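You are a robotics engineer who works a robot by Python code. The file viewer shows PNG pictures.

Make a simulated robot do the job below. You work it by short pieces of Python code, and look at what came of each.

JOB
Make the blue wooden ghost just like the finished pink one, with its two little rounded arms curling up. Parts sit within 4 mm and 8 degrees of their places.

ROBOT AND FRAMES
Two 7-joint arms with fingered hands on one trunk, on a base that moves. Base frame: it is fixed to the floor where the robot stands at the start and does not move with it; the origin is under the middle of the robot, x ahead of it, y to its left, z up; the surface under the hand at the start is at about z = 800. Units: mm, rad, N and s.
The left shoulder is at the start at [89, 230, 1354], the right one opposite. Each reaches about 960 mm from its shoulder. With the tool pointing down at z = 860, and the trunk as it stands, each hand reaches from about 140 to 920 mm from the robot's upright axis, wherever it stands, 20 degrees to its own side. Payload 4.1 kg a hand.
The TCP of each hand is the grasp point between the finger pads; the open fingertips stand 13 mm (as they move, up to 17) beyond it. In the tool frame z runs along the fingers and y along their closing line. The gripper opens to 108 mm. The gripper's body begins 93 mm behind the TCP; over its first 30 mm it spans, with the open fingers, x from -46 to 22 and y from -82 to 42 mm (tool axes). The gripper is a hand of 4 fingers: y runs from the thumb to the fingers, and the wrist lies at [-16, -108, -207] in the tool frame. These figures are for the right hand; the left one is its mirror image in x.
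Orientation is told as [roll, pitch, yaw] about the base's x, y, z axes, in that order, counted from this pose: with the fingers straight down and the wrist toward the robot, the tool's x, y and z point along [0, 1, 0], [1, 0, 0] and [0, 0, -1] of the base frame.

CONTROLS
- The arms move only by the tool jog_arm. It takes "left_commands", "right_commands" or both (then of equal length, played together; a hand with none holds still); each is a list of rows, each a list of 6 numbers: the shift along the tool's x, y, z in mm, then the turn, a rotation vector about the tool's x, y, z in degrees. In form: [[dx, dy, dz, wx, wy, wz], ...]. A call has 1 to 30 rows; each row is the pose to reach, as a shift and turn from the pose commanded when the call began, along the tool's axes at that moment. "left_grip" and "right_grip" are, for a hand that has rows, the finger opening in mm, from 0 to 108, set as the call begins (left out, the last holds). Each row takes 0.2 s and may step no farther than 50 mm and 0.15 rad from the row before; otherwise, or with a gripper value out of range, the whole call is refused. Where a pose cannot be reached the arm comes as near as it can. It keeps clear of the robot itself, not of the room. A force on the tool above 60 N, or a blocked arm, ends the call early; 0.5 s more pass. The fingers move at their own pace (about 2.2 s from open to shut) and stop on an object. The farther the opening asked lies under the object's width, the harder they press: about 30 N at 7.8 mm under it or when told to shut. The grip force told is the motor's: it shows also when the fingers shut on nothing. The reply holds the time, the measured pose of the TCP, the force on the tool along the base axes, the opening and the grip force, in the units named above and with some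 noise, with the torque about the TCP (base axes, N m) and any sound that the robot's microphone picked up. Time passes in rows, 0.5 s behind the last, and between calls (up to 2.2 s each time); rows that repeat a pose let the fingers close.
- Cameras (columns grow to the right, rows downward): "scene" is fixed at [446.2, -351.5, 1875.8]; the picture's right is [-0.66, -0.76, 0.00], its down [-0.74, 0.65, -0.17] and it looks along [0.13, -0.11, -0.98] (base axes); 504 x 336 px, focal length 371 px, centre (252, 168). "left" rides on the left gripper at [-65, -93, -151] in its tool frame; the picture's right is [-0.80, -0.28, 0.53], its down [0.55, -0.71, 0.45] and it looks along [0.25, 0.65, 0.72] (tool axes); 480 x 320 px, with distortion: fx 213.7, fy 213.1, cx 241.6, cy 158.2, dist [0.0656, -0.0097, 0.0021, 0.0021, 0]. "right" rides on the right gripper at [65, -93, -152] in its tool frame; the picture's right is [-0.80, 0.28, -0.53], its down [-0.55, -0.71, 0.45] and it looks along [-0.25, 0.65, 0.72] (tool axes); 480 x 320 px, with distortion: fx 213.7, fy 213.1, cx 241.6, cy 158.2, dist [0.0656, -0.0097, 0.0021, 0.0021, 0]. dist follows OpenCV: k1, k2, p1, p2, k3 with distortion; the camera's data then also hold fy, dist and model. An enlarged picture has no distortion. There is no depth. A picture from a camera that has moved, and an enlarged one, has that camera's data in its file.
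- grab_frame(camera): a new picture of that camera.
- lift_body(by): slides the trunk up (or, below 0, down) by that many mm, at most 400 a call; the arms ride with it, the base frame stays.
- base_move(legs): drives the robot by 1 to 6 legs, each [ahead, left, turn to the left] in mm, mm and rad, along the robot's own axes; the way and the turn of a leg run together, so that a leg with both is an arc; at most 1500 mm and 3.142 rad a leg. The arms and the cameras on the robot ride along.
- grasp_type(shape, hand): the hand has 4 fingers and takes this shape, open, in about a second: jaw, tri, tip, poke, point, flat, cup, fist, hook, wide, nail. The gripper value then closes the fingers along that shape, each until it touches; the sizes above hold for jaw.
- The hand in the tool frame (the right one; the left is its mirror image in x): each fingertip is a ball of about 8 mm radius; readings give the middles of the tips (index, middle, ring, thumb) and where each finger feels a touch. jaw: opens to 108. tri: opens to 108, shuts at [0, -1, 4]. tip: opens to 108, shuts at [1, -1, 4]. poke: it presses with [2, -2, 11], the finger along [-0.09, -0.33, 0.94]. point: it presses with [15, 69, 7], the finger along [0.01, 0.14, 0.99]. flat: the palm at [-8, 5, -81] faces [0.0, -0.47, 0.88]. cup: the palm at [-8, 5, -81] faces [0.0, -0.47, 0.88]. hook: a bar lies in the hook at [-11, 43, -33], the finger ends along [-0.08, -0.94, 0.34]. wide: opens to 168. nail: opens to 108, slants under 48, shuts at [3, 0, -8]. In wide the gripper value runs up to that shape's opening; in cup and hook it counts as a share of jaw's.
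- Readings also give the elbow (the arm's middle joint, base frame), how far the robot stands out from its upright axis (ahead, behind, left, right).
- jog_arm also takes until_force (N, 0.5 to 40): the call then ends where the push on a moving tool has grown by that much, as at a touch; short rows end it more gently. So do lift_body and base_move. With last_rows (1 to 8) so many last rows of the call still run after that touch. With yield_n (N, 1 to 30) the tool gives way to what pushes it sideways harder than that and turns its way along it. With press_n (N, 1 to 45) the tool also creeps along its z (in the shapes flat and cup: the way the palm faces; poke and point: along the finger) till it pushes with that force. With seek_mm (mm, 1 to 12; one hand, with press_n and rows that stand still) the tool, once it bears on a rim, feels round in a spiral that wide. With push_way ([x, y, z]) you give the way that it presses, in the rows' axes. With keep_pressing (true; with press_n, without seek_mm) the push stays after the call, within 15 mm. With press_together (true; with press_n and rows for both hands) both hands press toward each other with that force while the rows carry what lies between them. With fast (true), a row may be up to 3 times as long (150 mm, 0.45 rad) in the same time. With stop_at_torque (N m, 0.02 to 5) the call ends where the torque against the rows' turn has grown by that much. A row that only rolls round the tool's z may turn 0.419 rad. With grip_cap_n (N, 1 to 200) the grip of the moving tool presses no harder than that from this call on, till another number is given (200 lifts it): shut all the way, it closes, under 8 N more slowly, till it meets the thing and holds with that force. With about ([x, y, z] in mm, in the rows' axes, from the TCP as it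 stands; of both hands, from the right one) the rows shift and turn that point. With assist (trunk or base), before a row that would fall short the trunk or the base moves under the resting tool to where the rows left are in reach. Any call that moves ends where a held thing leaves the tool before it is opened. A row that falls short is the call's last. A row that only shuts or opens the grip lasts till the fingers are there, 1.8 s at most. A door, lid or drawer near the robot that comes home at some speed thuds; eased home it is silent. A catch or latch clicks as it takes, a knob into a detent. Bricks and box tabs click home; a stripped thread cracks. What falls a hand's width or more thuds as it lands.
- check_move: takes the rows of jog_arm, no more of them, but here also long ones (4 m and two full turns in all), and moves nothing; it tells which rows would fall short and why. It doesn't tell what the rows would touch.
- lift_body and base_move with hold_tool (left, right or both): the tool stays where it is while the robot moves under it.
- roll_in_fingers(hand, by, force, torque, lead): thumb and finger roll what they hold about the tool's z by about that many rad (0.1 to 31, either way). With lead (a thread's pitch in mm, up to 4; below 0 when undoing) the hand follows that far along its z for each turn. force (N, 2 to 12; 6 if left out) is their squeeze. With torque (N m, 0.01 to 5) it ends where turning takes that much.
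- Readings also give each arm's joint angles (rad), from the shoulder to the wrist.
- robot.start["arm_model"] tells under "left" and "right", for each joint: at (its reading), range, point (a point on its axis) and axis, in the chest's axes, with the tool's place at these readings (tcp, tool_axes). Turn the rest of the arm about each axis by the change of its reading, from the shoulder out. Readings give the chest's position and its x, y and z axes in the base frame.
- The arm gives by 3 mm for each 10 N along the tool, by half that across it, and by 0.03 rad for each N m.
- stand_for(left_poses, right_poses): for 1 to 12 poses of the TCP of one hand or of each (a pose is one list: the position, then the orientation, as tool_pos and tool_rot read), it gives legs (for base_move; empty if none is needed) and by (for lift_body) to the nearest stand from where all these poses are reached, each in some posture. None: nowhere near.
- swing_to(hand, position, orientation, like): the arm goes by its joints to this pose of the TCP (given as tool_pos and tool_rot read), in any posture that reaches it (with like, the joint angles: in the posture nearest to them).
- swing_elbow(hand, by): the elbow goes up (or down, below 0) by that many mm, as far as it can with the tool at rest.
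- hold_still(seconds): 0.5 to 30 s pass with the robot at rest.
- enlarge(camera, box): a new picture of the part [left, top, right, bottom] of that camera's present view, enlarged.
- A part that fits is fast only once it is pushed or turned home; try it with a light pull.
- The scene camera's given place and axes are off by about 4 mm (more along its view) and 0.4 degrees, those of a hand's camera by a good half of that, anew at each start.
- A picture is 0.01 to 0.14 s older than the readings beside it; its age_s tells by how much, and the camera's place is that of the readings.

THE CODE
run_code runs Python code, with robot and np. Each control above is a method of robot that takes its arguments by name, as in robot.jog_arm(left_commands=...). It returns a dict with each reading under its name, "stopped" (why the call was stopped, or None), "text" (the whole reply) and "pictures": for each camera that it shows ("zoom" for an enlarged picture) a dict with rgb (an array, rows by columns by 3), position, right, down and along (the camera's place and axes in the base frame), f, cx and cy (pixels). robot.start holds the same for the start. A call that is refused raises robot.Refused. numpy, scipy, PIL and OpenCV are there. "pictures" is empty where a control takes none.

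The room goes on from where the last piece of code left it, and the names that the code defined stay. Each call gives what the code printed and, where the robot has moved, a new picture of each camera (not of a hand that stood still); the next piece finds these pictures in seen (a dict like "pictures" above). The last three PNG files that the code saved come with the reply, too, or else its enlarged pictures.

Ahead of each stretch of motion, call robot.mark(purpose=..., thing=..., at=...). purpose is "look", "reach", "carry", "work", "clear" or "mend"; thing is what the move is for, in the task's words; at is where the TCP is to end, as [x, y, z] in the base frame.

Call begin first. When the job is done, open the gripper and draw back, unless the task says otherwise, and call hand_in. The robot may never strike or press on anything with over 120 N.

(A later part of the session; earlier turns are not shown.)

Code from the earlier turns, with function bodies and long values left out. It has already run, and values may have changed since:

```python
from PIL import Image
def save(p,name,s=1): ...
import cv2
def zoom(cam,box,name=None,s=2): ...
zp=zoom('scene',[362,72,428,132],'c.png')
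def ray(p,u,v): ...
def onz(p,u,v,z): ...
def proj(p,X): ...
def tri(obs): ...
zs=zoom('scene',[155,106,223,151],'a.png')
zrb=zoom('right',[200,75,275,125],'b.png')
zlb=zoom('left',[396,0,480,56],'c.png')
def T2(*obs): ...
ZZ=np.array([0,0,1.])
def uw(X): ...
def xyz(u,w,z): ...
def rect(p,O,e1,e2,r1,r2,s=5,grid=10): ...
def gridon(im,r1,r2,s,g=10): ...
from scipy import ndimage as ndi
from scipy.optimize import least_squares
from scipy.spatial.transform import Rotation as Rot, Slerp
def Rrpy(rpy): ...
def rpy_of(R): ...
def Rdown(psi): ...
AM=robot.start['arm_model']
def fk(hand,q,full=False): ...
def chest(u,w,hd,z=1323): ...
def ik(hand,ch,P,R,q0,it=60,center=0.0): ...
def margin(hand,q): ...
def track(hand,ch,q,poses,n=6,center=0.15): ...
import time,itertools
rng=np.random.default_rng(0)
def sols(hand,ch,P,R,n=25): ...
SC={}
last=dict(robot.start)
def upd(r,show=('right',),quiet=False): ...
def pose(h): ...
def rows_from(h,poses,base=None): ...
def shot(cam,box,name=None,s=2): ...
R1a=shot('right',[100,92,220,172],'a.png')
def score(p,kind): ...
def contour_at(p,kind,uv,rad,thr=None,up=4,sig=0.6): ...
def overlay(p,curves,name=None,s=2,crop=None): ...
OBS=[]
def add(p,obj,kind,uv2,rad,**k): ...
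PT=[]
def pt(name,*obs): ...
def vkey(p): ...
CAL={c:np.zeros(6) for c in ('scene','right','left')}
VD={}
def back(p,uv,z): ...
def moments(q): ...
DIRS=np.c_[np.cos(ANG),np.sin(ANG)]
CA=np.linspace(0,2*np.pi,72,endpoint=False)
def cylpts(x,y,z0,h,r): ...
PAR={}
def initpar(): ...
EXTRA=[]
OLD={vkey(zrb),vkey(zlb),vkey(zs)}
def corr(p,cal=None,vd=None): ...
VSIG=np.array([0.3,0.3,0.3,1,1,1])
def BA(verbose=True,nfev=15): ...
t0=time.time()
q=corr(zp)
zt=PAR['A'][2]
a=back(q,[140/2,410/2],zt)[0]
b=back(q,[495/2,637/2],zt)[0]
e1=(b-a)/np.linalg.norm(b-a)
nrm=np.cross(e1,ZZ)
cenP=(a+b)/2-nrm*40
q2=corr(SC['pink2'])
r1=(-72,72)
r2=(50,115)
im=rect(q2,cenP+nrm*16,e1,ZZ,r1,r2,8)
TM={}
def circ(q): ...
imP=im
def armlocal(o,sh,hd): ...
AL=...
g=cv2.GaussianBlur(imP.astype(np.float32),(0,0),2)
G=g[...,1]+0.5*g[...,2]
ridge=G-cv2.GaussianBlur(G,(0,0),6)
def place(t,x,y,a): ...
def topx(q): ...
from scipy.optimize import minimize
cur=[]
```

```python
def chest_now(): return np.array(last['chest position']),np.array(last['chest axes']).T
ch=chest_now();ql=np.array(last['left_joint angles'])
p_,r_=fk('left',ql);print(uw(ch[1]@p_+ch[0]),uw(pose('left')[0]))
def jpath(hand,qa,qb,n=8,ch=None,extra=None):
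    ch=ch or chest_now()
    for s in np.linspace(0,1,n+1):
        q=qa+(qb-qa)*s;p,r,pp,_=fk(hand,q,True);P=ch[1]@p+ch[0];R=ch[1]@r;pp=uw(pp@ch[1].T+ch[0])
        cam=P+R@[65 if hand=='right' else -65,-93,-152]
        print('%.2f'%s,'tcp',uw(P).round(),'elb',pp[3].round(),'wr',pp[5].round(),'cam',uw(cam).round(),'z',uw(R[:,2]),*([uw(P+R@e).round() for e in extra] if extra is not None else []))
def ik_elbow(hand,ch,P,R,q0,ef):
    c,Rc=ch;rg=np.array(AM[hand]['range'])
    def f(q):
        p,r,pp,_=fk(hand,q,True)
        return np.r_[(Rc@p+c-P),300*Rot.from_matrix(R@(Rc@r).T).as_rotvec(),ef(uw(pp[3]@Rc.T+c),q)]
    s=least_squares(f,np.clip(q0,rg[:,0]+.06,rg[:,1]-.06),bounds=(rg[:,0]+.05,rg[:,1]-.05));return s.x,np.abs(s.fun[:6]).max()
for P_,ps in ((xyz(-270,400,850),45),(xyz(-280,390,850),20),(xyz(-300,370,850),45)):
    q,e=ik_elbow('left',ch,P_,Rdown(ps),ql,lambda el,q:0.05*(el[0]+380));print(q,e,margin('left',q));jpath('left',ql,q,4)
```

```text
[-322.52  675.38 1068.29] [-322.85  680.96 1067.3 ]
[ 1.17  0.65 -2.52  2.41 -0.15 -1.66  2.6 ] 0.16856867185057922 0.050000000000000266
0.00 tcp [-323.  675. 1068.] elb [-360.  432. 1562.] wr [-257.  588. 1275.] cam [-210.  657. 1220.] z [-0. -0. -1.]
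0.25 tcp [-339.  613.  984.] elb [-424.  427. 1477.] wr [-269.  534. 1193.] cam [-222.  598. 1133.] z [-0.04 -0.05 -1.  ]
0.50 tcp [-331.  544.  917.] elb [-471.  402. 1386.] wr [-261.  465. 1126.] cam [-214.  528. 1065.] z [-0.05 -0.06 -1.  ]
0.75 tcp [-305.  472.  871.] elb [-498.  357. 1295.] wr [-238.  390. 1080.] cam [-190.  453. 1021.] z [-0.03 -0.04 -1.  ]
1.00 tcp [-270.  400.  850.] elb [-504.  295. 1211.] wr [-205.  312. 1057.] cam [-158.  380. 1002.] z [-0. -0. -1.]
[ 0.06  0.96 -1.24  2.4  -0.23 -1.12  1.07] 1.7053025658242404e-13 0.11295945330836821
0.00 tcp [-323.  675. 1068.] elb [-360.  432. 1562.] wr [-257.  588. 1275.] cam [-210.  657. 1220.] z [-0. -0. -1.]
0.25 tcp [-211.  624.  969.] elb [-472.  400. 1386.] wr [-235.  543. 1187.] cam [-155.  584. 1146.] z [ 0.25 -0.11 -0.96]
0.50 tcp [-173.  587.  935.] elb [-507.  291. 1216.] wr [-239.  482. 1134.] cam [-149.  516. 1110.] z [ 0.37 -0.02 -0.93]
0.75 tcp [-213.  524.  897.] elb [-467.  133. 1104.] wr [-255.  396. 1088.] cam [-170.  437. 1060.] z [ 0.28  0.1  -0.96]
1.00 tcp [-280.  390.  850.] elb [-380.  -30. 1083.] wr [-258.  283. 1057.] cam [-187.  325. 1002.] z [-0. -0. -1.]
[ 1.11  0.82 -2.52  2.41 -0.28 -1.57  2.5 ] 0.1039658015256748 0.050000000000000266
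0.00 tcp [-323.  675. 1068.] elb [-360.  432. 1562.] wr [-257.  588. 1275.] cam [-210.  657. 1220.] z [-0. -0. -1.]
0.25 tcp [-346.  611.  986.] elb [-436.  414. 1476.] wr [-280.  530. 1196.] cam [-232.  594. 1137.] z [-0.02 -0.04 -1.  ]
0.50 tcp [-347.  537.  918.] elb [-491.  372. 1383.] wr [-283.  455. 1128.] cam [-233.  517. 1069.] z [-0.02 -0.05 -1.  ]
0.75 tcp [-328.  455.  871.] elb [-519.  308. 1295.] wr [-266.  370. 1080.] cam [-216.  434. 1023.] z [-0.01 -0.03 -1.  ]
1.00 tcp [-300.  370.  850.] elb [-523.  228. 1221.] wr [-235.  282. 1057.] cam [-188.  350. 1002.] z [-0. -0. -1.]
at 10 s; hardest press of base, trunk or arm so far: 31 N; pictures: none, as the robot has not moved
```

```python
def spheres(hand,q,ch):
    p,r,pp,_=fk(hand,q,True);P=ch[1]@p+ch[0];R=ch[1]@r;pp=pp@ch[1].T+ch[0];m=1 if hand=='right' else -1
    S_=[np.r_[pp[3],60],np.r_[(pp[3]+pp[5])/2,55],np.r_[pp[5],55],np.r_[(pp[1]+pp[3])/2,60]]
    for t,rr in (([-12,-50,-140],55),([-10,50,-30],45),([-7,-61,0],20),([-10,62,4],30),([65,-93,-152],30)):
        S_.append(np.r_[P+R@(np.array(t)*[m,1,1]),rr])
    S_=np.array(S_);S_[:,:3]=uw(S_[:,:3]);return S_
cu=uw(ch[0]);SR=spheres('right',np.array(last['right_joint angles']),ch)
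def clear_path(S_):
    wall=(S_[:,0]-S_[:,3]+475).min()
    wall=min((S_[:,0]-S_[:,3]+505)[S_[:,2]>1130].min(initial=99),(S_[:,0]-S_[:,3]+460)[S_[:,2]<=1130].min(initial=99))
    tab=np.maximum(S_[:,2]-S_[:,3]-870,570-S_[:,1]-S_[:,3]).min()
    k=[1,2,4,5,6,7,8];tor=(np.hypot(S_[k,0]-cu[0],S_[k,1]-cu[1])-S_[k,3]-190).min()
    ra=(np.linalg.norm(S_[:,None,:3]-SR[None,:,:3],axis=2)-S_[:,None,3]-SR[None,:,3]).min()-30
    return np.array([wall,tab,tor,ra])
def clear_end(S_):
    z=S_[:,2]-100
    return np.minimum(np.maximum.reduce([430-S_[:,1]-S_[:,3],np.minimum(z-S_[:,3]-1230,590-S_[:,1]-S_[:,3])]),z-S_[:,3]-450).min()
rg=np.array(AM['left']['range'])
def cost(q):
    v=np.array([clear_path(spheres('left',ql+(q-ql)*s,ch)) for s in (0.2,0.4,0.6,0.8,1)]).ravel()
    return np.r_[np.minimum(v,0)*0.2,min(clear_end(spheres('left',q,ch)),0)*0.2,(q-ql)*[1,1,.8,.8,.4,.4,.3]]
out=[]
for i in range(14):
    x0=np.clip(ql+rng.normal(0,1 if i else 0.05,7),rg[:,0]+.2,rg[:,1]-.2)
    s=least_squares(cost,x0,bounds=(rg[:,0]+.12,rg[:,1]-.12),max_nfev=40);out.append((s.cost,s.x))
out.sort(key=lambda a:a[0])
for c_,q in out[:6]: print(round(c_,2),q,np.abs(cost(q)[:21]).max().round(2))
jpath('left',ql,out[0][1],5)
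```

```text
0.62 [ 2.37  1.1  -1.61  2.26 -0.5  -1.55  2.8 ] 0.0
0.69 [ 2.42  1.2  -1.52  2.32 -0.37 -1.01  2.09] 0.0
0.76 [ 2.66  1.04 -1.61  1.31  0.28 -0.74  2.44] 0.01
0.77 [ 2.55  1.36 -1.62  1.74  0.5  -0.46  2.58] 0.0
0.79 [ 2.4   1.24 -1.37  2.03  0.12 -0.97  1.48] 0.01
1.09 [ 2.46  1.08 -1.14  1.6   2.03  0.24  2.49] 0.01
0.00 tcp [-323.  675. 1068.] elb [-360.  432. 1562.] wr [-257.  588. 1275.] cam [-210.  657. 1220.] z [-0. -0. -1.]
0.20 tcp [-295.  746. 1188.] elb [-379.  391. 1586.] wr [-233.  586. 1347.] cam [-180.  662. 1313.] z [-0.05  0.34 -0.94]
0.40 tcp [-266.  781. 1342.] elb [-395.  346. 1606.] wr [-215.  566. 1421.] cam [-155.  645. 1414.] z [-0.06  0.68 -0.73]
0.60 tcp [-235.  761. 1514.] elb [-408.  297. 1621.] wr [-202.  530. 1490.] cam [-134.  600. 1511.] z [-0.03  0.93 -0.36]
0.80 tcp [-202.  677. 1676.] elb [-417.  245. 1630.] wr [-192.  481. 1548.] cam [-117.  529. 1593.] z [0.04 0.99 0.1 ]
1.00 tcp [-169.  536. 1797.] elb [-423.  192. 1632.] wr [-184.  423. 1592.] cam [-103.  439. 1648.] z [0.14 0.82 0.55]
at 10 s; hardest press of base, trunk or arm so far: 31 N; pictures: none, as the robot has not moved
```

```python
def clear_end(S_):
    z=S_[:,2]-100
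    lowpart=np.r_[1250-S_[[2,4,5,6,7,8],2]]
    return min((440-S_[:,1]-S_[:,3])[[1,2,4,5,6,7,8]].min(),(z-S_[:,3]-450).min(),lowpart.min())
out=[]
for i in range(24):
    x0=rng.uniform(rg[:,0]+.3,rg[:,1]-.3);x0[0]=rng.uniform(-0.3,1.5);x0[1]=rng.uniform(-0.2,0.8);x0[4:]=np.clip(ql[4:]+rng.normal(0,.5,3),rg[4:,0]+.2,rg[4:,1]-.2)
    s=least_squares(cost,x0,bounds=(rg[:,0]+.12,rg[:,1]-.12),max_nfev=40);out.append((s.cost,s.x))
out.sort(key=lambda a:a[0])
for c_,q in out[:8]: print(round(c_,2),q,np.abs(cost(q)[:21]).max().round(2))
jpath('left',ql,out[0][1],5)
```

```text
0.61 [ 1.17  0.33 -2.45  2.16  1.02 -1.72  2.41] 0.02
1.37 [ 0.8   0.33 -2.24  1.77  1.82 -1.64  2.73] 0.49
4.29 [-0.28  0.27 -0.68  1.99 -0.72 -1.62  2.81] 0.03
4.51 [-0.25  0.32 -0.45  2.1  -0.03 -1.43  0.43] 0.03
4.63 [-0.2   0.31 -0.8   1.54 -1.8  -1.61  0.5 ] 0.02
4.84 [-0.59  0.38 -0.8   2.35 -0.07 -1.47  2.76] 0.13
4.88 [-0.4   0.34 -0.34  2.2   0.97 -1.81  1.73] 0.21
4.97 [-0.24  0.29 -0.12  1.91  2.32 -1.86  2.44] 0.08
0.00 tcp [-323.  675. 1068.] elb [-360.  432. 1562.] wr [-257.  588. 1275.] cam [-210.  657. 1220.] z [-0. -0. -1.]
0.20 tcp [-353.  617.  983.] elb [-398.  448. 1489.] wr [-268.  568. 1196.] cam [-232.  633. 1129.] z [-0.04 -0.14 -0.99]
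0.40 tcp [-365.  541.  907.] elb [-425.  451. 1410.] wr [-265.  536. 1119.] cam [-240.  591. 1040.] z [-0.08 -0.31 -0.95]
0.60 tcp [-360.  452.  846.] elb [-441.  441. 1328.] wr [-250.  493. 1048.] cam [-231.  532.  959.] z [-0.11 -0.5  -0.86]
0.80 tcp [-340.  357.  804.] elb [-445.  420. 1247.] wr [-221.  441.  988.] cam [-207.  461.  892.] z [-0.14 -0.67 -0.73]
1.00 tcp [-307.  264.  783.] elb [-436.  387. 1170.] wr [-181.  383.  940.] cam [-170.  381.  842.] z [-0.18 -0.81 -0.56]
at 10 s; hardest press of base, trunk or arm so far: 31 N; pictures: none, as the robot has not moved
```

```python
qp=out[0][1].copy();qp[1]=0.29
jpath('left',ql,qp,4)
p_,r_=fk('left',qp);Pk=ch[1]@p_+ch[0];Rk=ch[1]@r_
robot.mark(purpose='clear',thing='left hand out of the work area',at=list(map(float,Pk)))
r=upd(robot.swing_to(hand='left',position=list(map(float,Pk)),orientation=list(map(float,rpy_of(Rk))),like=list(map(float,qp))),('left',))
if r['stopped'] is None:
    robot.mark(purpose='reach',thing='eye',at=list(map(float,np.r_[PAR['eye2'],822])))
    r=upd(robot.grasp_type(shape='tip',hand='right'));print(r['right_fingertips'])
```

```text
0.00 tcp [-323.  675. 1068.] elb [-360.  432. 1562.] wr [-257.  588. 1275.] cam [-210.  657. 1220.] z [-0. -0. -1.]
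0.25 tcp [-354.  600.  961.] elb [-403.  453. 1468.] wr [-265.  562. 1174.] cam [-232.  624. 1104.] z [-0.06 -0.19 -0.98]
0.50 tcp [-357.  499.  872.] elb [-429.  453. 1366.] wr [-252.  516. 1080.] cam [-229.  563.  996.] z [-0.1  -0.41 -0.91]
0.75 tcp [-335.  385.  810.] elb [-437.  434. 1263.] wr [-218.  456. 1000.] cam [-201.  480.  906.] z [-0.15 -0.63 -0.77]
1.00 tcp [-293.  272.  781.] elb [-424.  398. 1165.] wr [-165.  385.  941.] cam [-152.  383.  842.] z [-0.2  -0.8  -0.57]
t 13.0 stopped: None
  left uwz [-292.81  271.92  781.1 ] rp [53.86 16.44] psi 64.3 F [1.11 0.2  0.3 ] M [-0.01  0.01  0.01] w 107.3 gf 0.0
   q [ 1.15  0.31 -2.43  2.17  1.   -1.75  2.4 ] elb [-427.  388. 1160.]
  extra {'hardest press of base, trunk or arm so far': '31 N', 'stops so far': 2}
t 13.9 stopped: None
  right uwz [  94.82  849.2  1048.3 ] rp [0.29 0.29] psi 45.4 F [-0.2  -0.11  0.5 ] M [-0.   -0.04  0.  ] w 100.2 gf 0.1
   q [-0.19  2.18 -0.78  2.45 -0.31 -0.46  2.23] elb [ 390.  760. 1519.]
  extra {'hardest press of base, trunk or arm so far': '31 N', 'stops so far': 2}
[[0.3, 60.4, 2.9], [-10.2, -3.6, -49.2], [-27.3, -8.0, -53.6], [-7.5, -60.7, 1.5]]
at 14 s; hardest press of base, trunk or arm so far: 31 N; pictures: scene, right, left
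```

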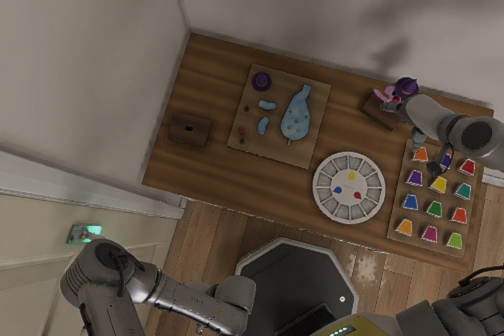

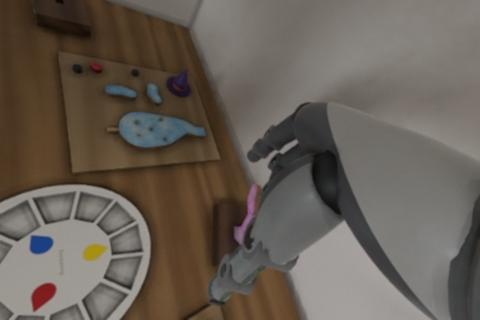

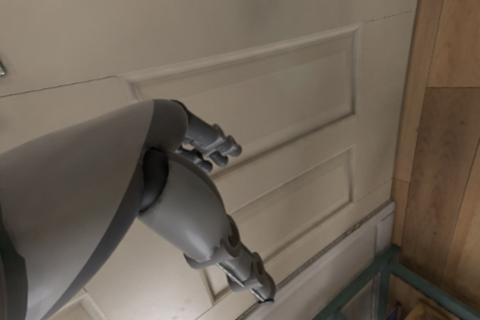

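```python
def path(way,h='right',vmax=40.,wmax=0.13,blend=25.,start=None,minrows=2):
    """way: list of (P,R). smooth polyline with rounded corners, eased."""
    P0,R0_=start if start is not None else pose(h)
    Ps=[P0]+[np.asarray(w[0],float) for w in way];Rs=[R0_]+[w[1] for w in way]
    L=[max(np.linalg.norm(Ps[i+1]-Ps[i]),np.linalg.norm(Rot.from_matrix(Rs[i].T@Rs[i+1]).as_rotvec())*vmax/wmax,1e-3) for i in range(len(way))]
    S_=np.r_[0,np.cumsum(L)];tot=S_[-1];sl=Slerp(S_,Rot.from_matrix(np.array(Rs)));Pa=np.array(Ps)
    def at(s):
        b=min(blend,s,tot-s);ss=np.clip(s+np.linspace(-b,b,9),0,tot)
        return np.array([np.interp(ss,S_,Pa[:,k]).mean() for k in range(3)]),sl(ss).mean().as_matrix()
    n=minrows
    while True:
        k=np.arange(n)+0.5;v=np.minimum(1,np.minimum(k,n-k)/2.0)
        if tot*v.max()/v.sum()<=vmax: break
        n+=1
    s=np.minimum(np.cumsum(v)/v.sum()*tot,tot)
    return [at(x) for x in s]
def go(way,h='right',grip=None,check=True,quiet=False,vmax=40.,wmax=0.13,blend=25.,minrows=2,hold=0,**kw):
    ps=path(way,h,vmax,wmax,blend,minrows=minrows);ps+= [ps[-1]]*hold;rows=rows_from(h,ps)
    assert len(rows)<=30,len(rows)
    if check:
        c=robot.check_move(**{h+'_commands':rows})
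        if 'every row is in reach' not in c['text']:
            print('NOT MOVED:',c['text']);return None
    a={h+'_commands':rows};a.update(kw)
    if grip is not None: a[h+'_grip']=float(grip)
    return upd(robot.jog_arm(**a),(h,),quiet)
def fl(v): return [float(x) for x in v]
e2=np.r_[PAR['eye2'],0]
r=go([(e2+[0,0,1000],Rdown(75))],grip=28)
if r and r['stopped'] is None:
    r=upd(robot.lift_body(by=-100),('right','left'));print(r['right_fingertips'])
```

```text
NOT MOVED: right hand would fall short: row 7, 8, 9, 10, 11, 12 (row 7: joint 1, 2 at its end (1 is at the shoulder); short by 16.0 mm and 0.017 rad; another posture of the arm reaches the last pose; with assist the robot looks for a place from which the rows are in reach)
right fingertips at the last pose, as now bent (base frame): [[717.0, -473.0, 998.0], [660.0, -505.0, 1052.0], [662.0, -522.0, 1060.0], [605.0, -521.0, 999.0]]
at 16 s; hardest press of base, trunk or arm so far: 31 N; pictures: scene
```

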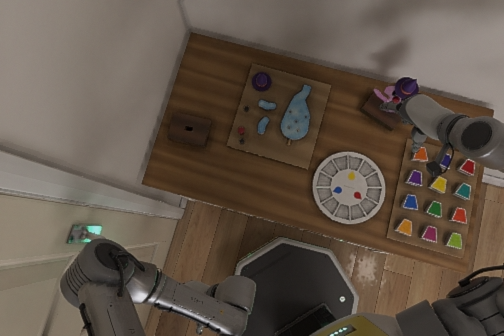

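```python
ch=chest_now();qr=np.array(last['right_joint angles'])
Pt=e2+[0,0,1000]
for ez in (1300,1380,1440):
    q,e=ik_elbow('right',ch,Pt,Rdown(75),np.array([1.2,0.7,-1.5,1.5,1.0,-0.6,0.4]),lambda el,q:0.05*(el[2]-ez));print(q,e,margin('right',q));jpath('right',qr,q,6)
```

```text
[ 1.19  1.04 -1.59  2.14  0.58 -0.87  1.24] 1.1368683772161603e-13 0.37041730432654907
0.00 tcp [  96.  845. 1050.] elb [ 391.  758. 1522.] wr [ 184.  781. 1257.] cam [ 117.  734. 1202.] z [-0. -0. -1.]
0.17 tcp [  70.  883. 1043.] elb [ 425.  768. 1460.] wr [ 174.  806. 1238.] cam [  98.  765. 1189.] z [-0.1   0.03 -0.99]
0.33 tcp [  25.  901. 1025.] elb [ 426.  792. 1393.] wr [ 141.  825. 1214.] cam [  61.  785. 1171.] z [-0.17  0.02 -0.98]
0.50 tcp [ -41.  898. 1006.] elb [ 393.  824. 1335.] wr [  85.  835. 1193.] cam [   6.  789. 1154.] z [-0.2  -0.02 -0.98]
0.67 tcp [-120.  874.  994.] elb [ 330.  858. 1296.] wr [  10.  832. 1185.] cam [ -61.  775. 1145.] z [-0.18 -0.07 -0.98]
0.83 tcp [-198.  833.  993.] elb [ 246.  883. 1284.] wr [ -74.  811. 1190.] cam [-131.  743. 1145.] z [-0.11 -0.07 -0.99]
1.00 tcp [-264.  783. 1000.] elb [ 150.  892. 1300.] wr [-155.  771. 1207.] cam [-191.  696. 1152.] z [ 0.  0. -1.]
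[ 1.5   1.02 -2.    2.12  0.43 -0.67  1.57] 1.1368683772161603e-13 0.39764315097204816
0.00 tcp [  96.  845. 1050.] elb [ 391.  758. 1522.] wr [ 184.  781. 1257.] cam [ 117.  734. 1202.] z [-0. -0. -1.]
0.17 tcp [  70.  876. 1038.] elb [ 426.  768. 1458.] wr [ 178.  805. 1234.] cam [ 100.  764. 1189.] z [-0.13 -0.01 -0.99]
0.33 tcp [  18.  884. 1017.] elb [ 422.  795. 1392.] wr [ 143.  823. 1205.] cam [  61.  780. 1169.] z [-0.22 -0.06 -0.97]
0.50 tcp [-58. 870. 997.] elb [ 379.  833. 1340.] wr [  80.  830. 1182.] cam [   0.  779. 1153.] z [-0.25 -0.13 -0.96]
0.67 tcp [-139.  840.  988.] elb [ 304.  870. 1318.] wr [  -0.  823. 1175.] cam [ -71.  760. 1146.] z [-0.22 -0.18 -0.96]
0.83 tcp [-211.  805.  989.] elb [ 210.  892. 1332.] wr [ -82.  801. 1185.] cam [-138.  728. 1146.] z [-0.12 -0.15 -0.98]
1.00 tcp [-264.  783. 1000.] elb [ 113.  889. 1380.] wr [-155.  771. 1207.] cam [-191.  696. 1152.] z [ 0.  0. -1.]
[ 1.73  0.93 -2.33  2.06  0.18 -0.52  1.96] 4.547473508864641e-13 0.23645865778009023
0.00 tcp [  96.  845. 1050.] elb [ 391.  758. 1522.] wr [ 184.  781. 1257.] cam [ 117.  734. 1202.] z [-0. -0. -1.]
0.17 tcp [  68.  868. 1033.] elb [ 428.  769. 1453.] wr [ 181.  804. 1227.] cam [ 100.  762. 1187.] z [-0.16 -0.05 -0.99]
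0.33 tcp [   4.  865. 1006.] elb [ 417.  801. 1382.] wr [ 140.  818. 1191.] cam [  56.  773. 1164.] z [-0.27 -0.14 -0.95]
0.50 tcp [-80. 838. 987.] elb [ 360.  844. 1335.] wr [  69.  820. 1167.] cam [ -11.  765. 1148.] z [-0.31 -0.24 -0.92]
0.67 tcp [-161.  801.  979.] elb [ 270.  881. 1328.] wr [ -15.  808. 1162.] cam [ -84.  740. 1141.] z [-0.24 -0.28 -0.93]
0.83 tcp [-223.  774.  981.] elb [ 167.  894. 1366.] wr [ -93.  788. 1175.] cam [-146.  710. 1143.] z [-0.12 -0.22 -0.97]
1.00 tcp [-264.  783. 1000.] elb [  71.  870. 1440.] wr [-155.  771. 1207.] cam [-191.  696. 1152.] z [ 0.  0. -1.]
at 16 s; hardest press of base, trunk or arm so far: 31 N; pictures: none, as the robot has not moved
```

```python
qt,e=ik_elbow('right',ch,Pt,Rdown(75),np.array([1.2,0.7,-1.5,1.5,1.0,-0.6,0.4]),lambda el,q:0.05*(el[2]-1360))
robot.mark(purpose='reach',thing='eye',at=fl(e2+[0,0,822]))
r=upd(robot.swing_to(hand='right',position=fl(Pt),orientation=fl(rpy_of(Rdown(75))),like=fl(qt)))
if r['stopped'] is None:
    r=upd(robot.lift_body(by=-100),('right','left'));print(r['right_fingertips'])
```

```text
t 20.6 stopped: None
  right uwz [-263.42  784.16  999.7 ] rp [0.4  0.11] psi 74.9 F [-0.31 -0.63  0.7 ] M [-0.01 -0.01  0.01] w 100.1 gf 0.0
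   q [ 1.38  1.05 -1.83  2.15  0.51 -0.77  1.43] elb [ 131.  894. 1348.]
  extra {'hardest press of base, trunk or arm so far': '31 N', 'stops so far': 2}
t 22.6 stopped: None
  right uwz [-262.21  783.45  900.8 ] rp [0.4  0.11] psi 74.9 F [-0.79  0.79  0.1 ] M [0.01 0.03 0.01] w 100.1 gf 0.1
   q [ 1.38  1.05 -1.83  2.15  0.5  -0.76  1.43] elb [ 134.  892. 1250.]
  left uwz [-293.83  272.38  681.5 ] rp [53.86 16.44] psi 64.2 F [-0.14 -0.39  0.1 ] M [-0.01  0.01  0.01] w 107.3 gf 0.0
   q [ 1.15  0.31 -2.42  2.17  1.   -1.75  2.4 ] elb [-428.  388. 1058.]
  extra {'the left forearm leant on something, up to 7 N': '', 'hardest press of base, trunk or arm so far': '31 N', 'stops so far': 2}
[[0.2, 61.7, 2.9], [-9.7, -4.4, -50.8], [-27.2, -6.9, -58.2], [-7.5, -60.7, 1.5]]
at 23 s; hardest press of base, trunk or arm so far: 31 N; pictures: scene, right, left
```

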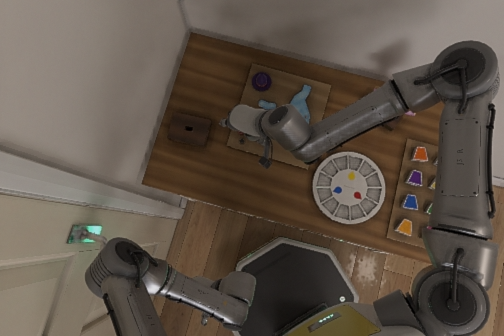

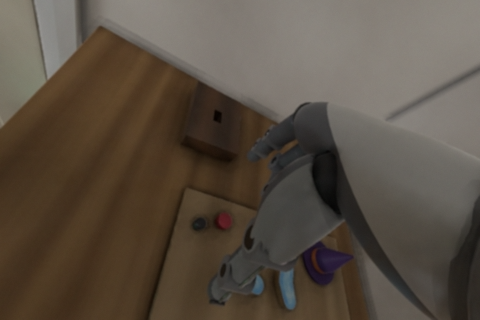

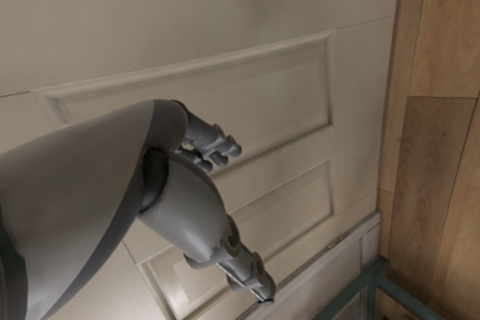

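```python
robot.mark(purpose='mend',thing='left elbow off the door handle',at=fl(pose('left')[0]))
r=upd(robot.swing_elbow(hand='left',by=28),('left','right'))
zh3=zoom('scene',[40,215,130,305],'a.png')
```

```text
t 23.9 stopped: None
  left uwz [-293.84  272.02  681.1 ] rp [53.86 16.44] psi 64.2 F [-0.33 -0.13  1.1 ] M [ 0.01  0.   -0.03] w 107.3 gf 0.0
   q [ 1.24  0.2  -2.52  2.17  1.08 -1.6   2.48] elb [-402.  429. 1080.]
  right uwz [-263.02  782.79  899.7 ] rp [0.4  0.11] psi 74.9 F [-0.05  0.28  0.4 ] M [-0.02 -0.01  0.02] w 100.1 gf 0.0
   q [ 1.38  1.05 -1.83  2.15  0.5  -0.76  1.43] elb [ 133.  890. 1252.]
  extra {'the left forearm leant on something, up to 7 N': '', 'heard': 'thud', 'hardest press of base, trunk or arm so far': '31 N', 'stops so far': 2}
at 24 s; hardest press of base, trunk or arm so far: 31 N; pictures: scene, a.png
```

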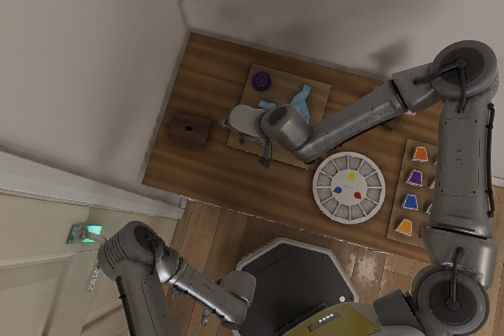

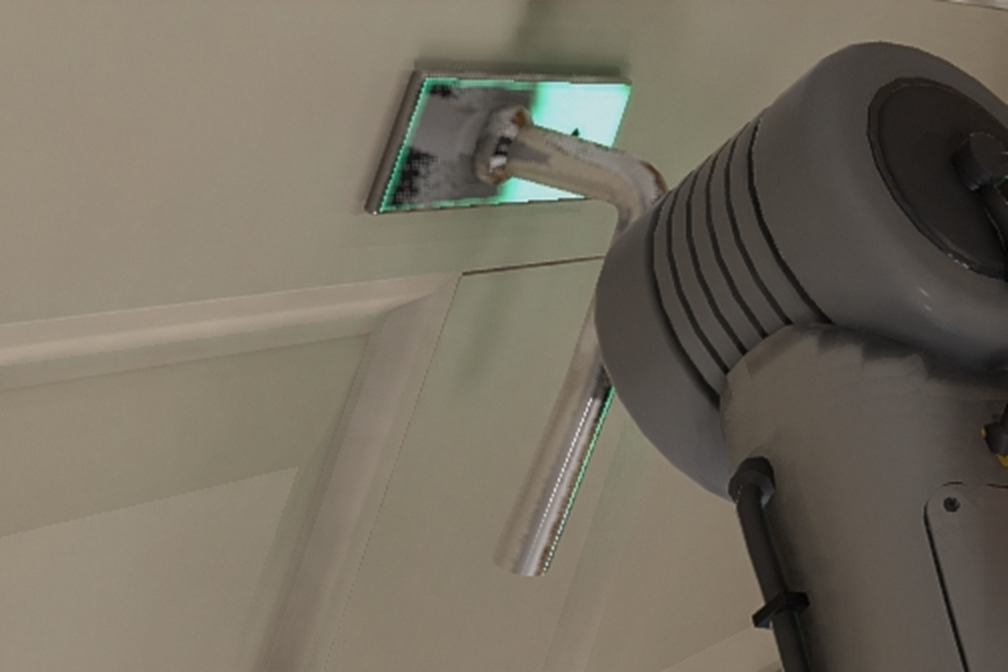

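```python
R2a=shot('right',[170,180,260,240],'a.png')
R2b=shot('right',[160,78,280,165],'b.png')
R2c=shot('right',[245,232,365,318],'c.png')
```

```text
at 27 s; hardest press of base, trunk or arm so far: 31 N; pictures: a.png, b.png, c.png
```

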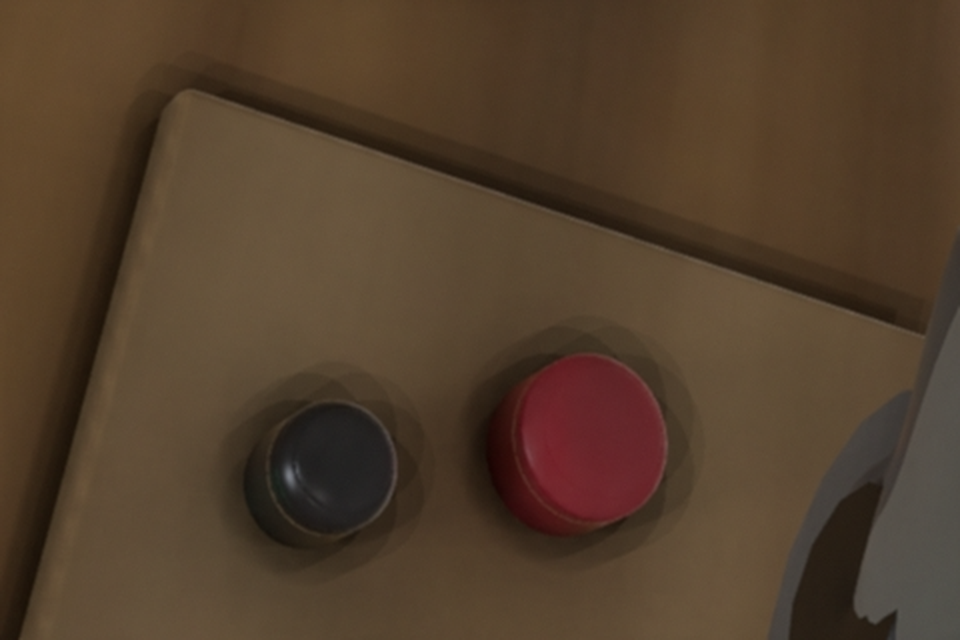

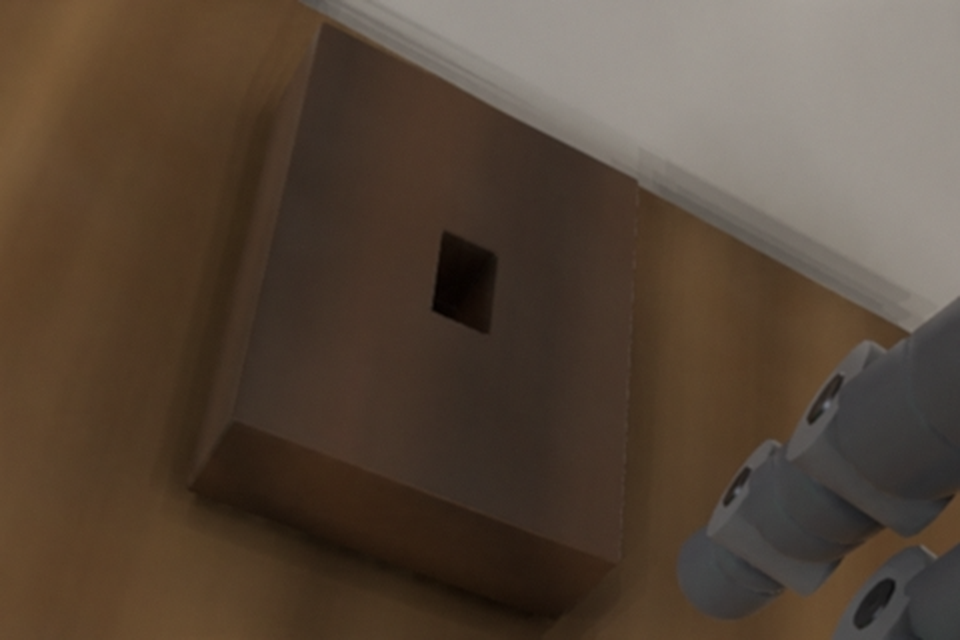

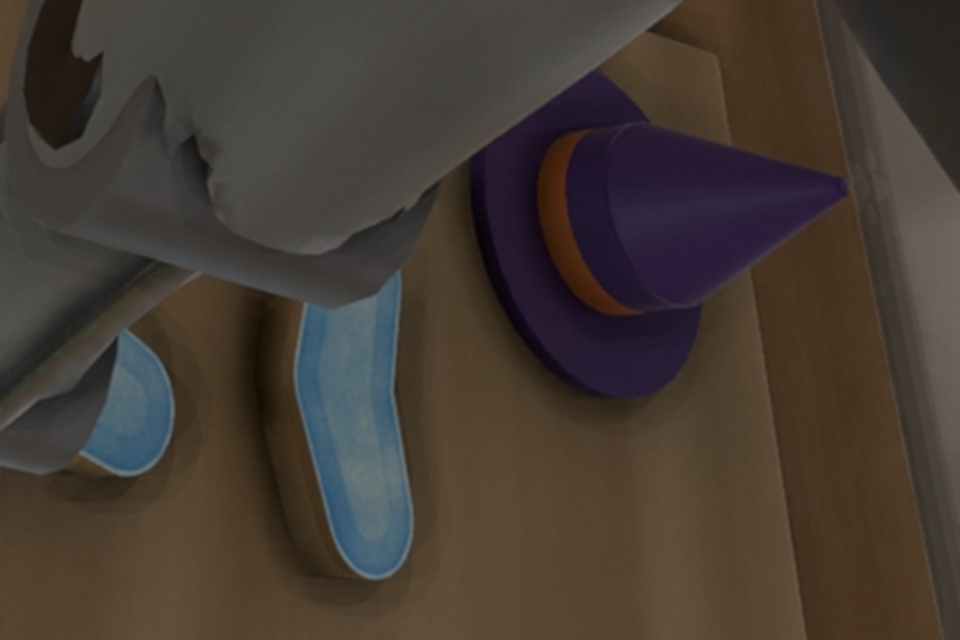

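```python
cs=[add(R2a,'eye2','black',(322,474),52),add(R2a,'nose','red',(580,444),58)]
pt('bFL',(R2a,184,87));pt('A',(R2b,323,23));pt('B',(R2b,639,181));pt('C',(R2b,620,562));pt('D',(R2b,236,419));pt('Db',(R2b,190,488))
pt('s1',(R2b,443,229));pt('s2',(R2b,499,255));pt('s3',(R2b,490,335));pt('s4',(R2b,430,309));pt('hattip',(R2c,844,186));pt('bBL',(R2c,717,54))
BA(2)
q=corr(R2a)
m=[(proj(q,cylpts(*PAR['eye2'],PAR['zb'][0],*PAR['eye_'])),(255,255,0)),(proj(q,cylpts(*PAR['nose'],PAR['zb'][0],*PAR['nose_'])),(255,255,0))]
im=overlay(R2a,cs+m,None,4);Image.fromarray(im[600:1200,400:1450]).save('a.png')
```

```text
cost 58.45550699743001 561
scene [-1.83  3.47 -2.93 -4.59 -4.02  2.77] +- [3.01 3.22 2.4  2.98 2.76 2.98]
right [-0.27 -1.1   0.64  1.48  6.25 -1.06] +- [1.46 1.38 2.01 1.82 1.67 1.72]
left [ 0.2  -0.69  1.27  1.11 -2.04  2.76] +- [1.48 1.51 1.9  2.16 2.52 1.96]
odo [-2.12 -4.3   0.02 -0.1  -0.1   4.1 ] +- [1.53 2.06 0.2  0.49 0.47 2.57]
left [ 469.6  -72.4 1190.4] [ 0.07 -0.08 -0.08  0.48  0.58 -0.2 ]
left [ 549.5 -425.5 1218.6] [-0.07  0.06  0.09 -0.38 -0.77  0.41]
right [ 289.1 -362.  1197.6] [-0.07 -0.06 -0.01  0.33 -0.51 -0.33]
right [ 324.5 -673.9 1200.2] [ 0.11  0.07  0.08 -0.29  1.04 -0.41]
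right [ 552.5 -465.7 1053. ] [-0.04 -0.02 -0.06  0.08 -0.05  0.68]
zb [810.66] +- [2.31]
zbody [823.81] +- [2.3]
zarm [820.93] +- [2.28]
peg [4.74 2.62] +- [0.24 0.04]
eye_ [9.37 6.87] +- [0.54 0.11]
nose_ [9.65 8.97] +- [0.67 0.15]
pAL [-149.1   903.63] [] +- [2.02 1.65]
pAR [-101.32  900.27] [] +- [1.95 1.66]
pN [-125.74  878.92] [] +- [1.94 1.61]
pEL [-141.4   855.95] [] +- [1.91 1.56]
pER [-113.5   854.13] [] +- [1.87 1.56]
body [-126.64  896.67] [ 26.11  34.82 -10.91] +- [1.98 1.65 0.13]
arm1 [-221.39  908.45] [11.38  8.32  3.76] +- [2.11 1.65 0.08]
arm2 [-218.1   845.02] [ 7.39 12.21 -3.24] +- [1.97 1.54 0.08]
nose [-275.9   814.89] [] +- [2.   1.51]
eye2 [-265.71  784.26] [] +- [1.92 1.46]
eye1 [-277.74  883.84] [] +- [2.15 1.62]
A [-477.17  736.63] [830.27] +- [2.2  1.59 2.27]
B [-480.57  816.08] [830.3] +- [2.39 1.67 2.27]
C [-371.03  819.78] [830.3] +- [2.15 1.57 2.27]
D [-367.98  740.34] [830.29] +- [1.99 1.47 2.27]
Db [-368.67  740.48] [804.74] +- [2.02 1.48 2.35]
s1 [-435.27  771.22] [830.32] +- [2.18 1.57 2.27]
s2 [-436.01  784.21] [830.28] +- [2.21 1.58 2.27]
s3 [-413.07  785.07] [830.32] +- [2.16 1.56 2.27]
s4 [-412.5   772.04] [830.33] +- [2.13 1.54 2.27]
hattip [-255.51  978.38] [869.07] +- [2.27 1.79 2.23]
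bBL [-297.61 1030.46] [810.71] +- [2.51 1.91 2.32]
bFL [-306.97  762.  ] [810.46] +- [1.96 1.45 2.31]
bBR [ -49.11 1021.22] [810.62] +- [2.17 1.95 2.33]
big: [(('scene', 'body'), 2.1), (('right', 'body'), 2.1)]
at 27 s; hardest press of base, trunk or arm so far: 31 N; pictures: a.png
```

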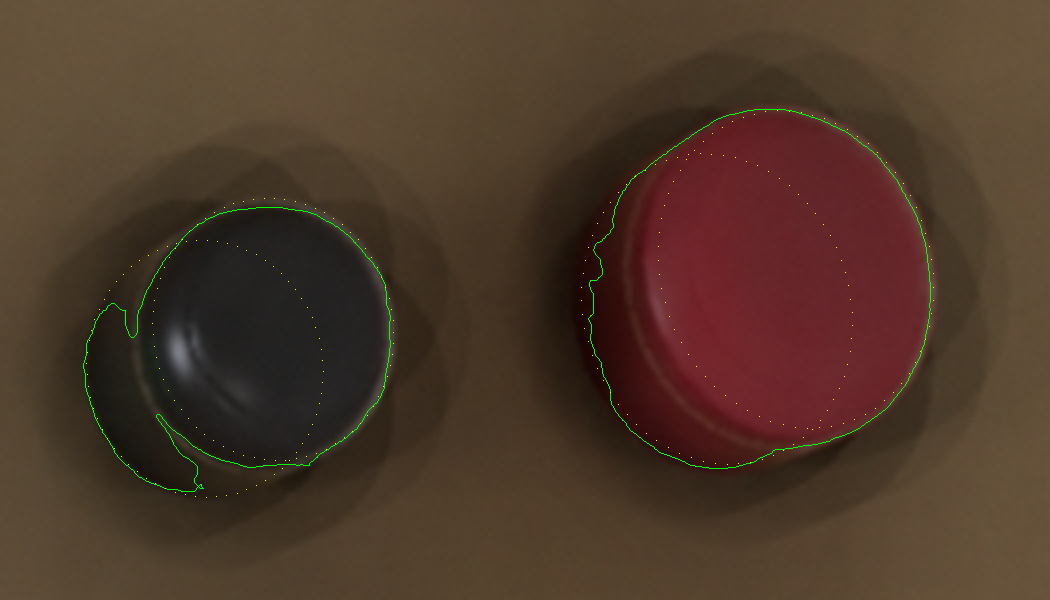

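```python
R_=Rdown(75)
r=go([(np.r_[PAR['eye2'],839]-R_@[1,-1,0],R_)],grip=28,minrows=7)
print(r['right_fingertips'],uw(np.array(r['left_elbow'])),r['chest position'])
R3=shot('right',[185,155,290,245],'a.png')
def tips(): P,R=pose('right');return P+np.array(last['right_fingertips'])@R.T
def ballsil(q,C,rad=8):
    d=C-q['position'];D=np.linalg.norm(d);d/=D;a=np.cross(d,[0,0,1.]);a/=np.linalg.norm(a);b=np.cross(d,a)
    return proj(q,C+rad*D/np.sqrt(D*D-rad*rad)*(np.outer(np.cos(CA),a)+np.outer(np.sin(CA),b)))
q=corr(R3);tp=tips()
overlay(R3,[ballsil(q,tp[0]),ballsil(q,tp[3]),(proj(q,cylpts(*PAR['eye2'],PAR['zb'][0],*PAR['eye_'])),(255,255,0)),(proj(q,cylpts(*PAR['nose'],PAR['zb'][0],*PAR['nose_'])),(255,255,0))],'a.png',2);
```

```text
t 31.4 stopped: None
  right uwz [-265.59  787.35  838.8 ] rp [-0.06 -0.11] psi 75.4 F [-0.16  0.47  0.5 ] M [ 0.01  0.   -0.02] w 28.9 gf 0.1
   q [ 1.24  0.98 -1.81  2.04  0.37 -0.74  1.44] elb [ 124.  892. 1199.]
  extra {"right joints allow a turn about the tool's z of": [1.92, -6.283], 'hardest press of base, trunk or arm so far': '31 N', 'stops so far': 2}
[[0.8, 15.7, 2.8], [-10.0, -3.1, -51.6], [-27.0, -8.3, -61.1], [-0.6, -20.7, 2.4]] [-402.04  428.9  1079.6 ] [107.3, -271.1, 1226.0]
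at 31 s; hardest press of base, trunk or arm so far: 31 N; pictures: scene, right, a.png
```

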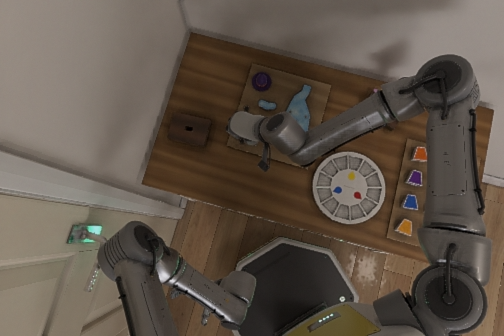

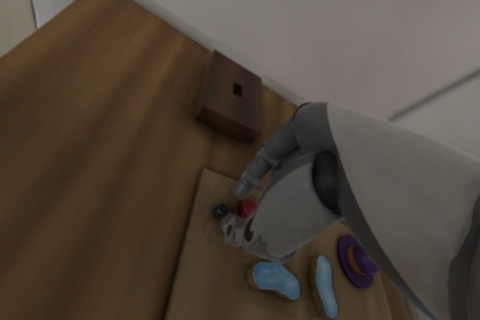

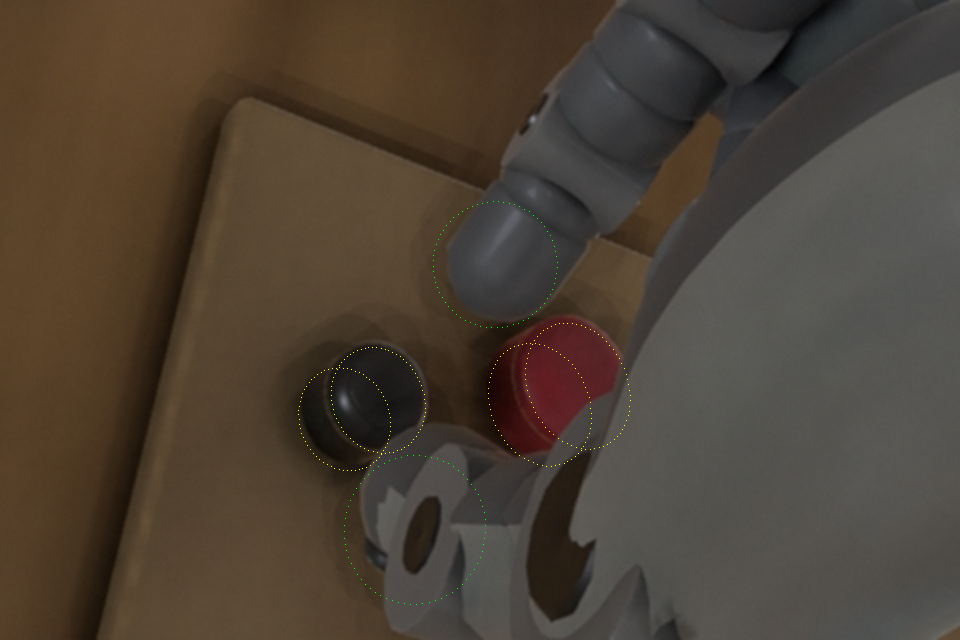

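```python
for i in range(4):
    g=robot.grab_frame(camera='right');p=g['pictures']['right']
    print(list(g.keys()) if i==0 else '',g.get('t'),g.get('right_tool_pos'),g.get('right_tool_rot'),p['position'],p['along']*100,p['age_s'])
P,R=pose('right');print(P,P+R@[65,-93,-152],R3['position'],last['right_tool_rot'])
print(g['text'])
```

```text
['stopped', 'text', 'taken', 'pictures'] None None None [ 556.3 -466.9  992.1] [ 69.66  -1.37 -71.73] 0.025
 None None None [ 556.3 -466.9  992.1] [ 69.66  -1.37 -71.73] 0.025
 None None None [ 556.3 -466.9  992.1] [ 69.66  -1.37 -71.73] 0.025
 None None None [ 556.3 -466.9  992.1] [ 69.66  -1.37 -71.73] 0.025
[ 665.4 -497.7  838.8] [ 555.44 -468.38  990.55] [ 556.3 -466.9  992.1] [-0.001, -0.002, 0.349]
taken
at 31 s; hardest press of base, trunk or arm so far: 31 N; pictures: none, as the robot has not moved
```

```python
def camM(p):
    M=np.array([p['right'],p['down'],p['along']]).T;u_,s_,v_=np.linalg.svd(M);return u_@v_
def mount(p,P,R): return R.T@(p['position']-P),R.T@camM(p)
s0=robot.start
ms=[mount(s0['pictures']['right'],np.array(s0['right_tool_pos']),Rrpy(s0['right_tool_rot']))]+[mount(p,*p['tool']) for p in (R1a,R2a,R3)]
ms.append(mount(seen['right'],*pose('right')))
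for t_,M in ms: print(t_,1000*Rot.from_matrix(M@ms[0][1].T).as_rotvec())
print(np.round(ms[0][1],4).tolist())
print(seen['right']['position'])
ml=mount(s0['pictures']['left'],np.array(s0['left_tool_pos']),Rrpy(s0['left_tool_rot']));print(ml[0],np.round(ml[1],4).tolist())
```

```text
[  64.94  -92.74 -152.35] [0. 0. 0.]
[  67.7   -93.26 -151.47] [-1.09 -3.8  -0.87]
[  65.06  -92.47 -152.66] [ 0.99 -4.83 -0.5 ]
[  66.1   -91.68 -153.55] [ 1.95 -4.1  -0.16]
[  66.1   -91.68 -153.55] [ 1.95 -4.1  -0.16]
[[-0.7995, -0.5473, -0.2475], [0.282, -0.7058, 0.6499], [-0.5304, 0.4498, 0.7186]]
[ 556.3 -466.9  992.1]
[ -65.19  -93.64 -150.64] [[-0.799, 0.5467, 0.2505], [-0.2806, -0.7073, 0.6488], [0.5319, 0.4481, 0.7186]]
at 31 s; hardest press of base, trunk or arm so far: 31 N; pictures: none, as the robot has not moved
```

```python
for i in range(3):
    r=upd(robot.hold_still(seconds=0.5),quiet=True)
    p=robot.grab_frame(camera='right')['pictures']['right']
    t_,M=mount(p,*pose('right'))
    print(r['t'],r['right_tool_pos'],r['right_tool_rot'],p['position'],t_,1000*Rot.from_matrix(M@ms[0][1].T).as_rotvec(),r['right_wrist_force'],r['right_fingertips'][0],r['right_fingertips'][3])
```

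```text
31.9 [665.4, -497.8, 838.9] [-0.001, -0.002, 0.347] [ 556.3 -467.   992.1] [  65.91  -91.82 -153.45] [ 1.89 -4.01 -1.95] [0.1, 0.4, 0.4] [0.0, 19.9, 3.2] [-0.9, -22.0, 2.8]
32.4 [665.4, -497.8, 838.9] [-0.001, -0.002, 0.347] [ 556.4 -467.   992.2] [  65.88  -91.72 -153.55] [ 1.93 -4.08 -1.84] [0.2, 0.8, 0.1] [0.0, 19.9, 3.2] [-0.8, -23.6, 3.2]
32.9 [665.4, -497.8, 838.9] [-0.001, -0.002, 0.347] [ 556.4 -467.   992.2] [  65.88  -91.72 -153.55] [ 1.83 -4.07 -1.84] [0.3, 0.2, 0.0] [0.0, 19.9, 3.2] [-0.8, -23.6, 3.2]
at 33 s; hardest press of base, trunk or arm so far: 31 N; pictures: scene
```

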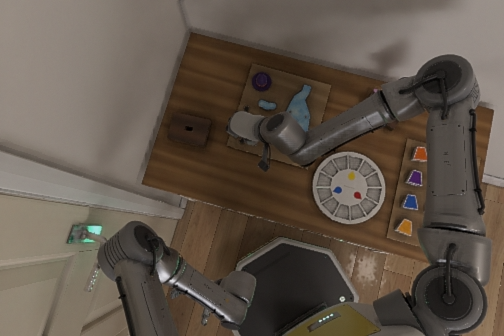

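```python
Mn=np.array([[-0.799,0.2812,-0.5315],[-0.547,-0.7068,0.4487],[-0.2496,0.6492,0.7186]]).T
u_,s_,v_=np.linalg.svd(Mn);Mn=u_@v_;tn=np.array([65,-93,-151.5])
def toolcam(p):
    R=camM(p)@Mn.T;return np.array(p['position'])-R@tn,R
R3=shot('right',[185,155,290,245])
def tipsc(p): P,R=toolcam(p);return P+np.array(last['right_fingertips'])@R.T
q=corr(R3);tp=tipsc(R3);print(uw(toolcam(R3)[0]),np.degrees(rpy_of(toolcam(R3)[1])))
overlay(R3,[ballsil(q,tp[0],7.5),ballsil(q,tp[3],7.5),(proj(q,cylpts(*PAR['eye2'],PAR['zb'][0],*PAR['eye_'])),(255,255,0)),(proj(q,cylpts(*PAR['nose'],PAR['zb'][0],*PAR['nose_'])),(255,255,0))],'a.png',2)
R3b=shot('right',[235,235,385,320],'b.png')
R3c=shot('right',[180,45,300,150],'c.png')
```

```text
[-266.96  786.98  840.99] [-0.2  -0.04 20.06]
at 33 s; hardest press of base, trunk or arm so far: 31 N; pictures: a.png, b.png, c.png
```

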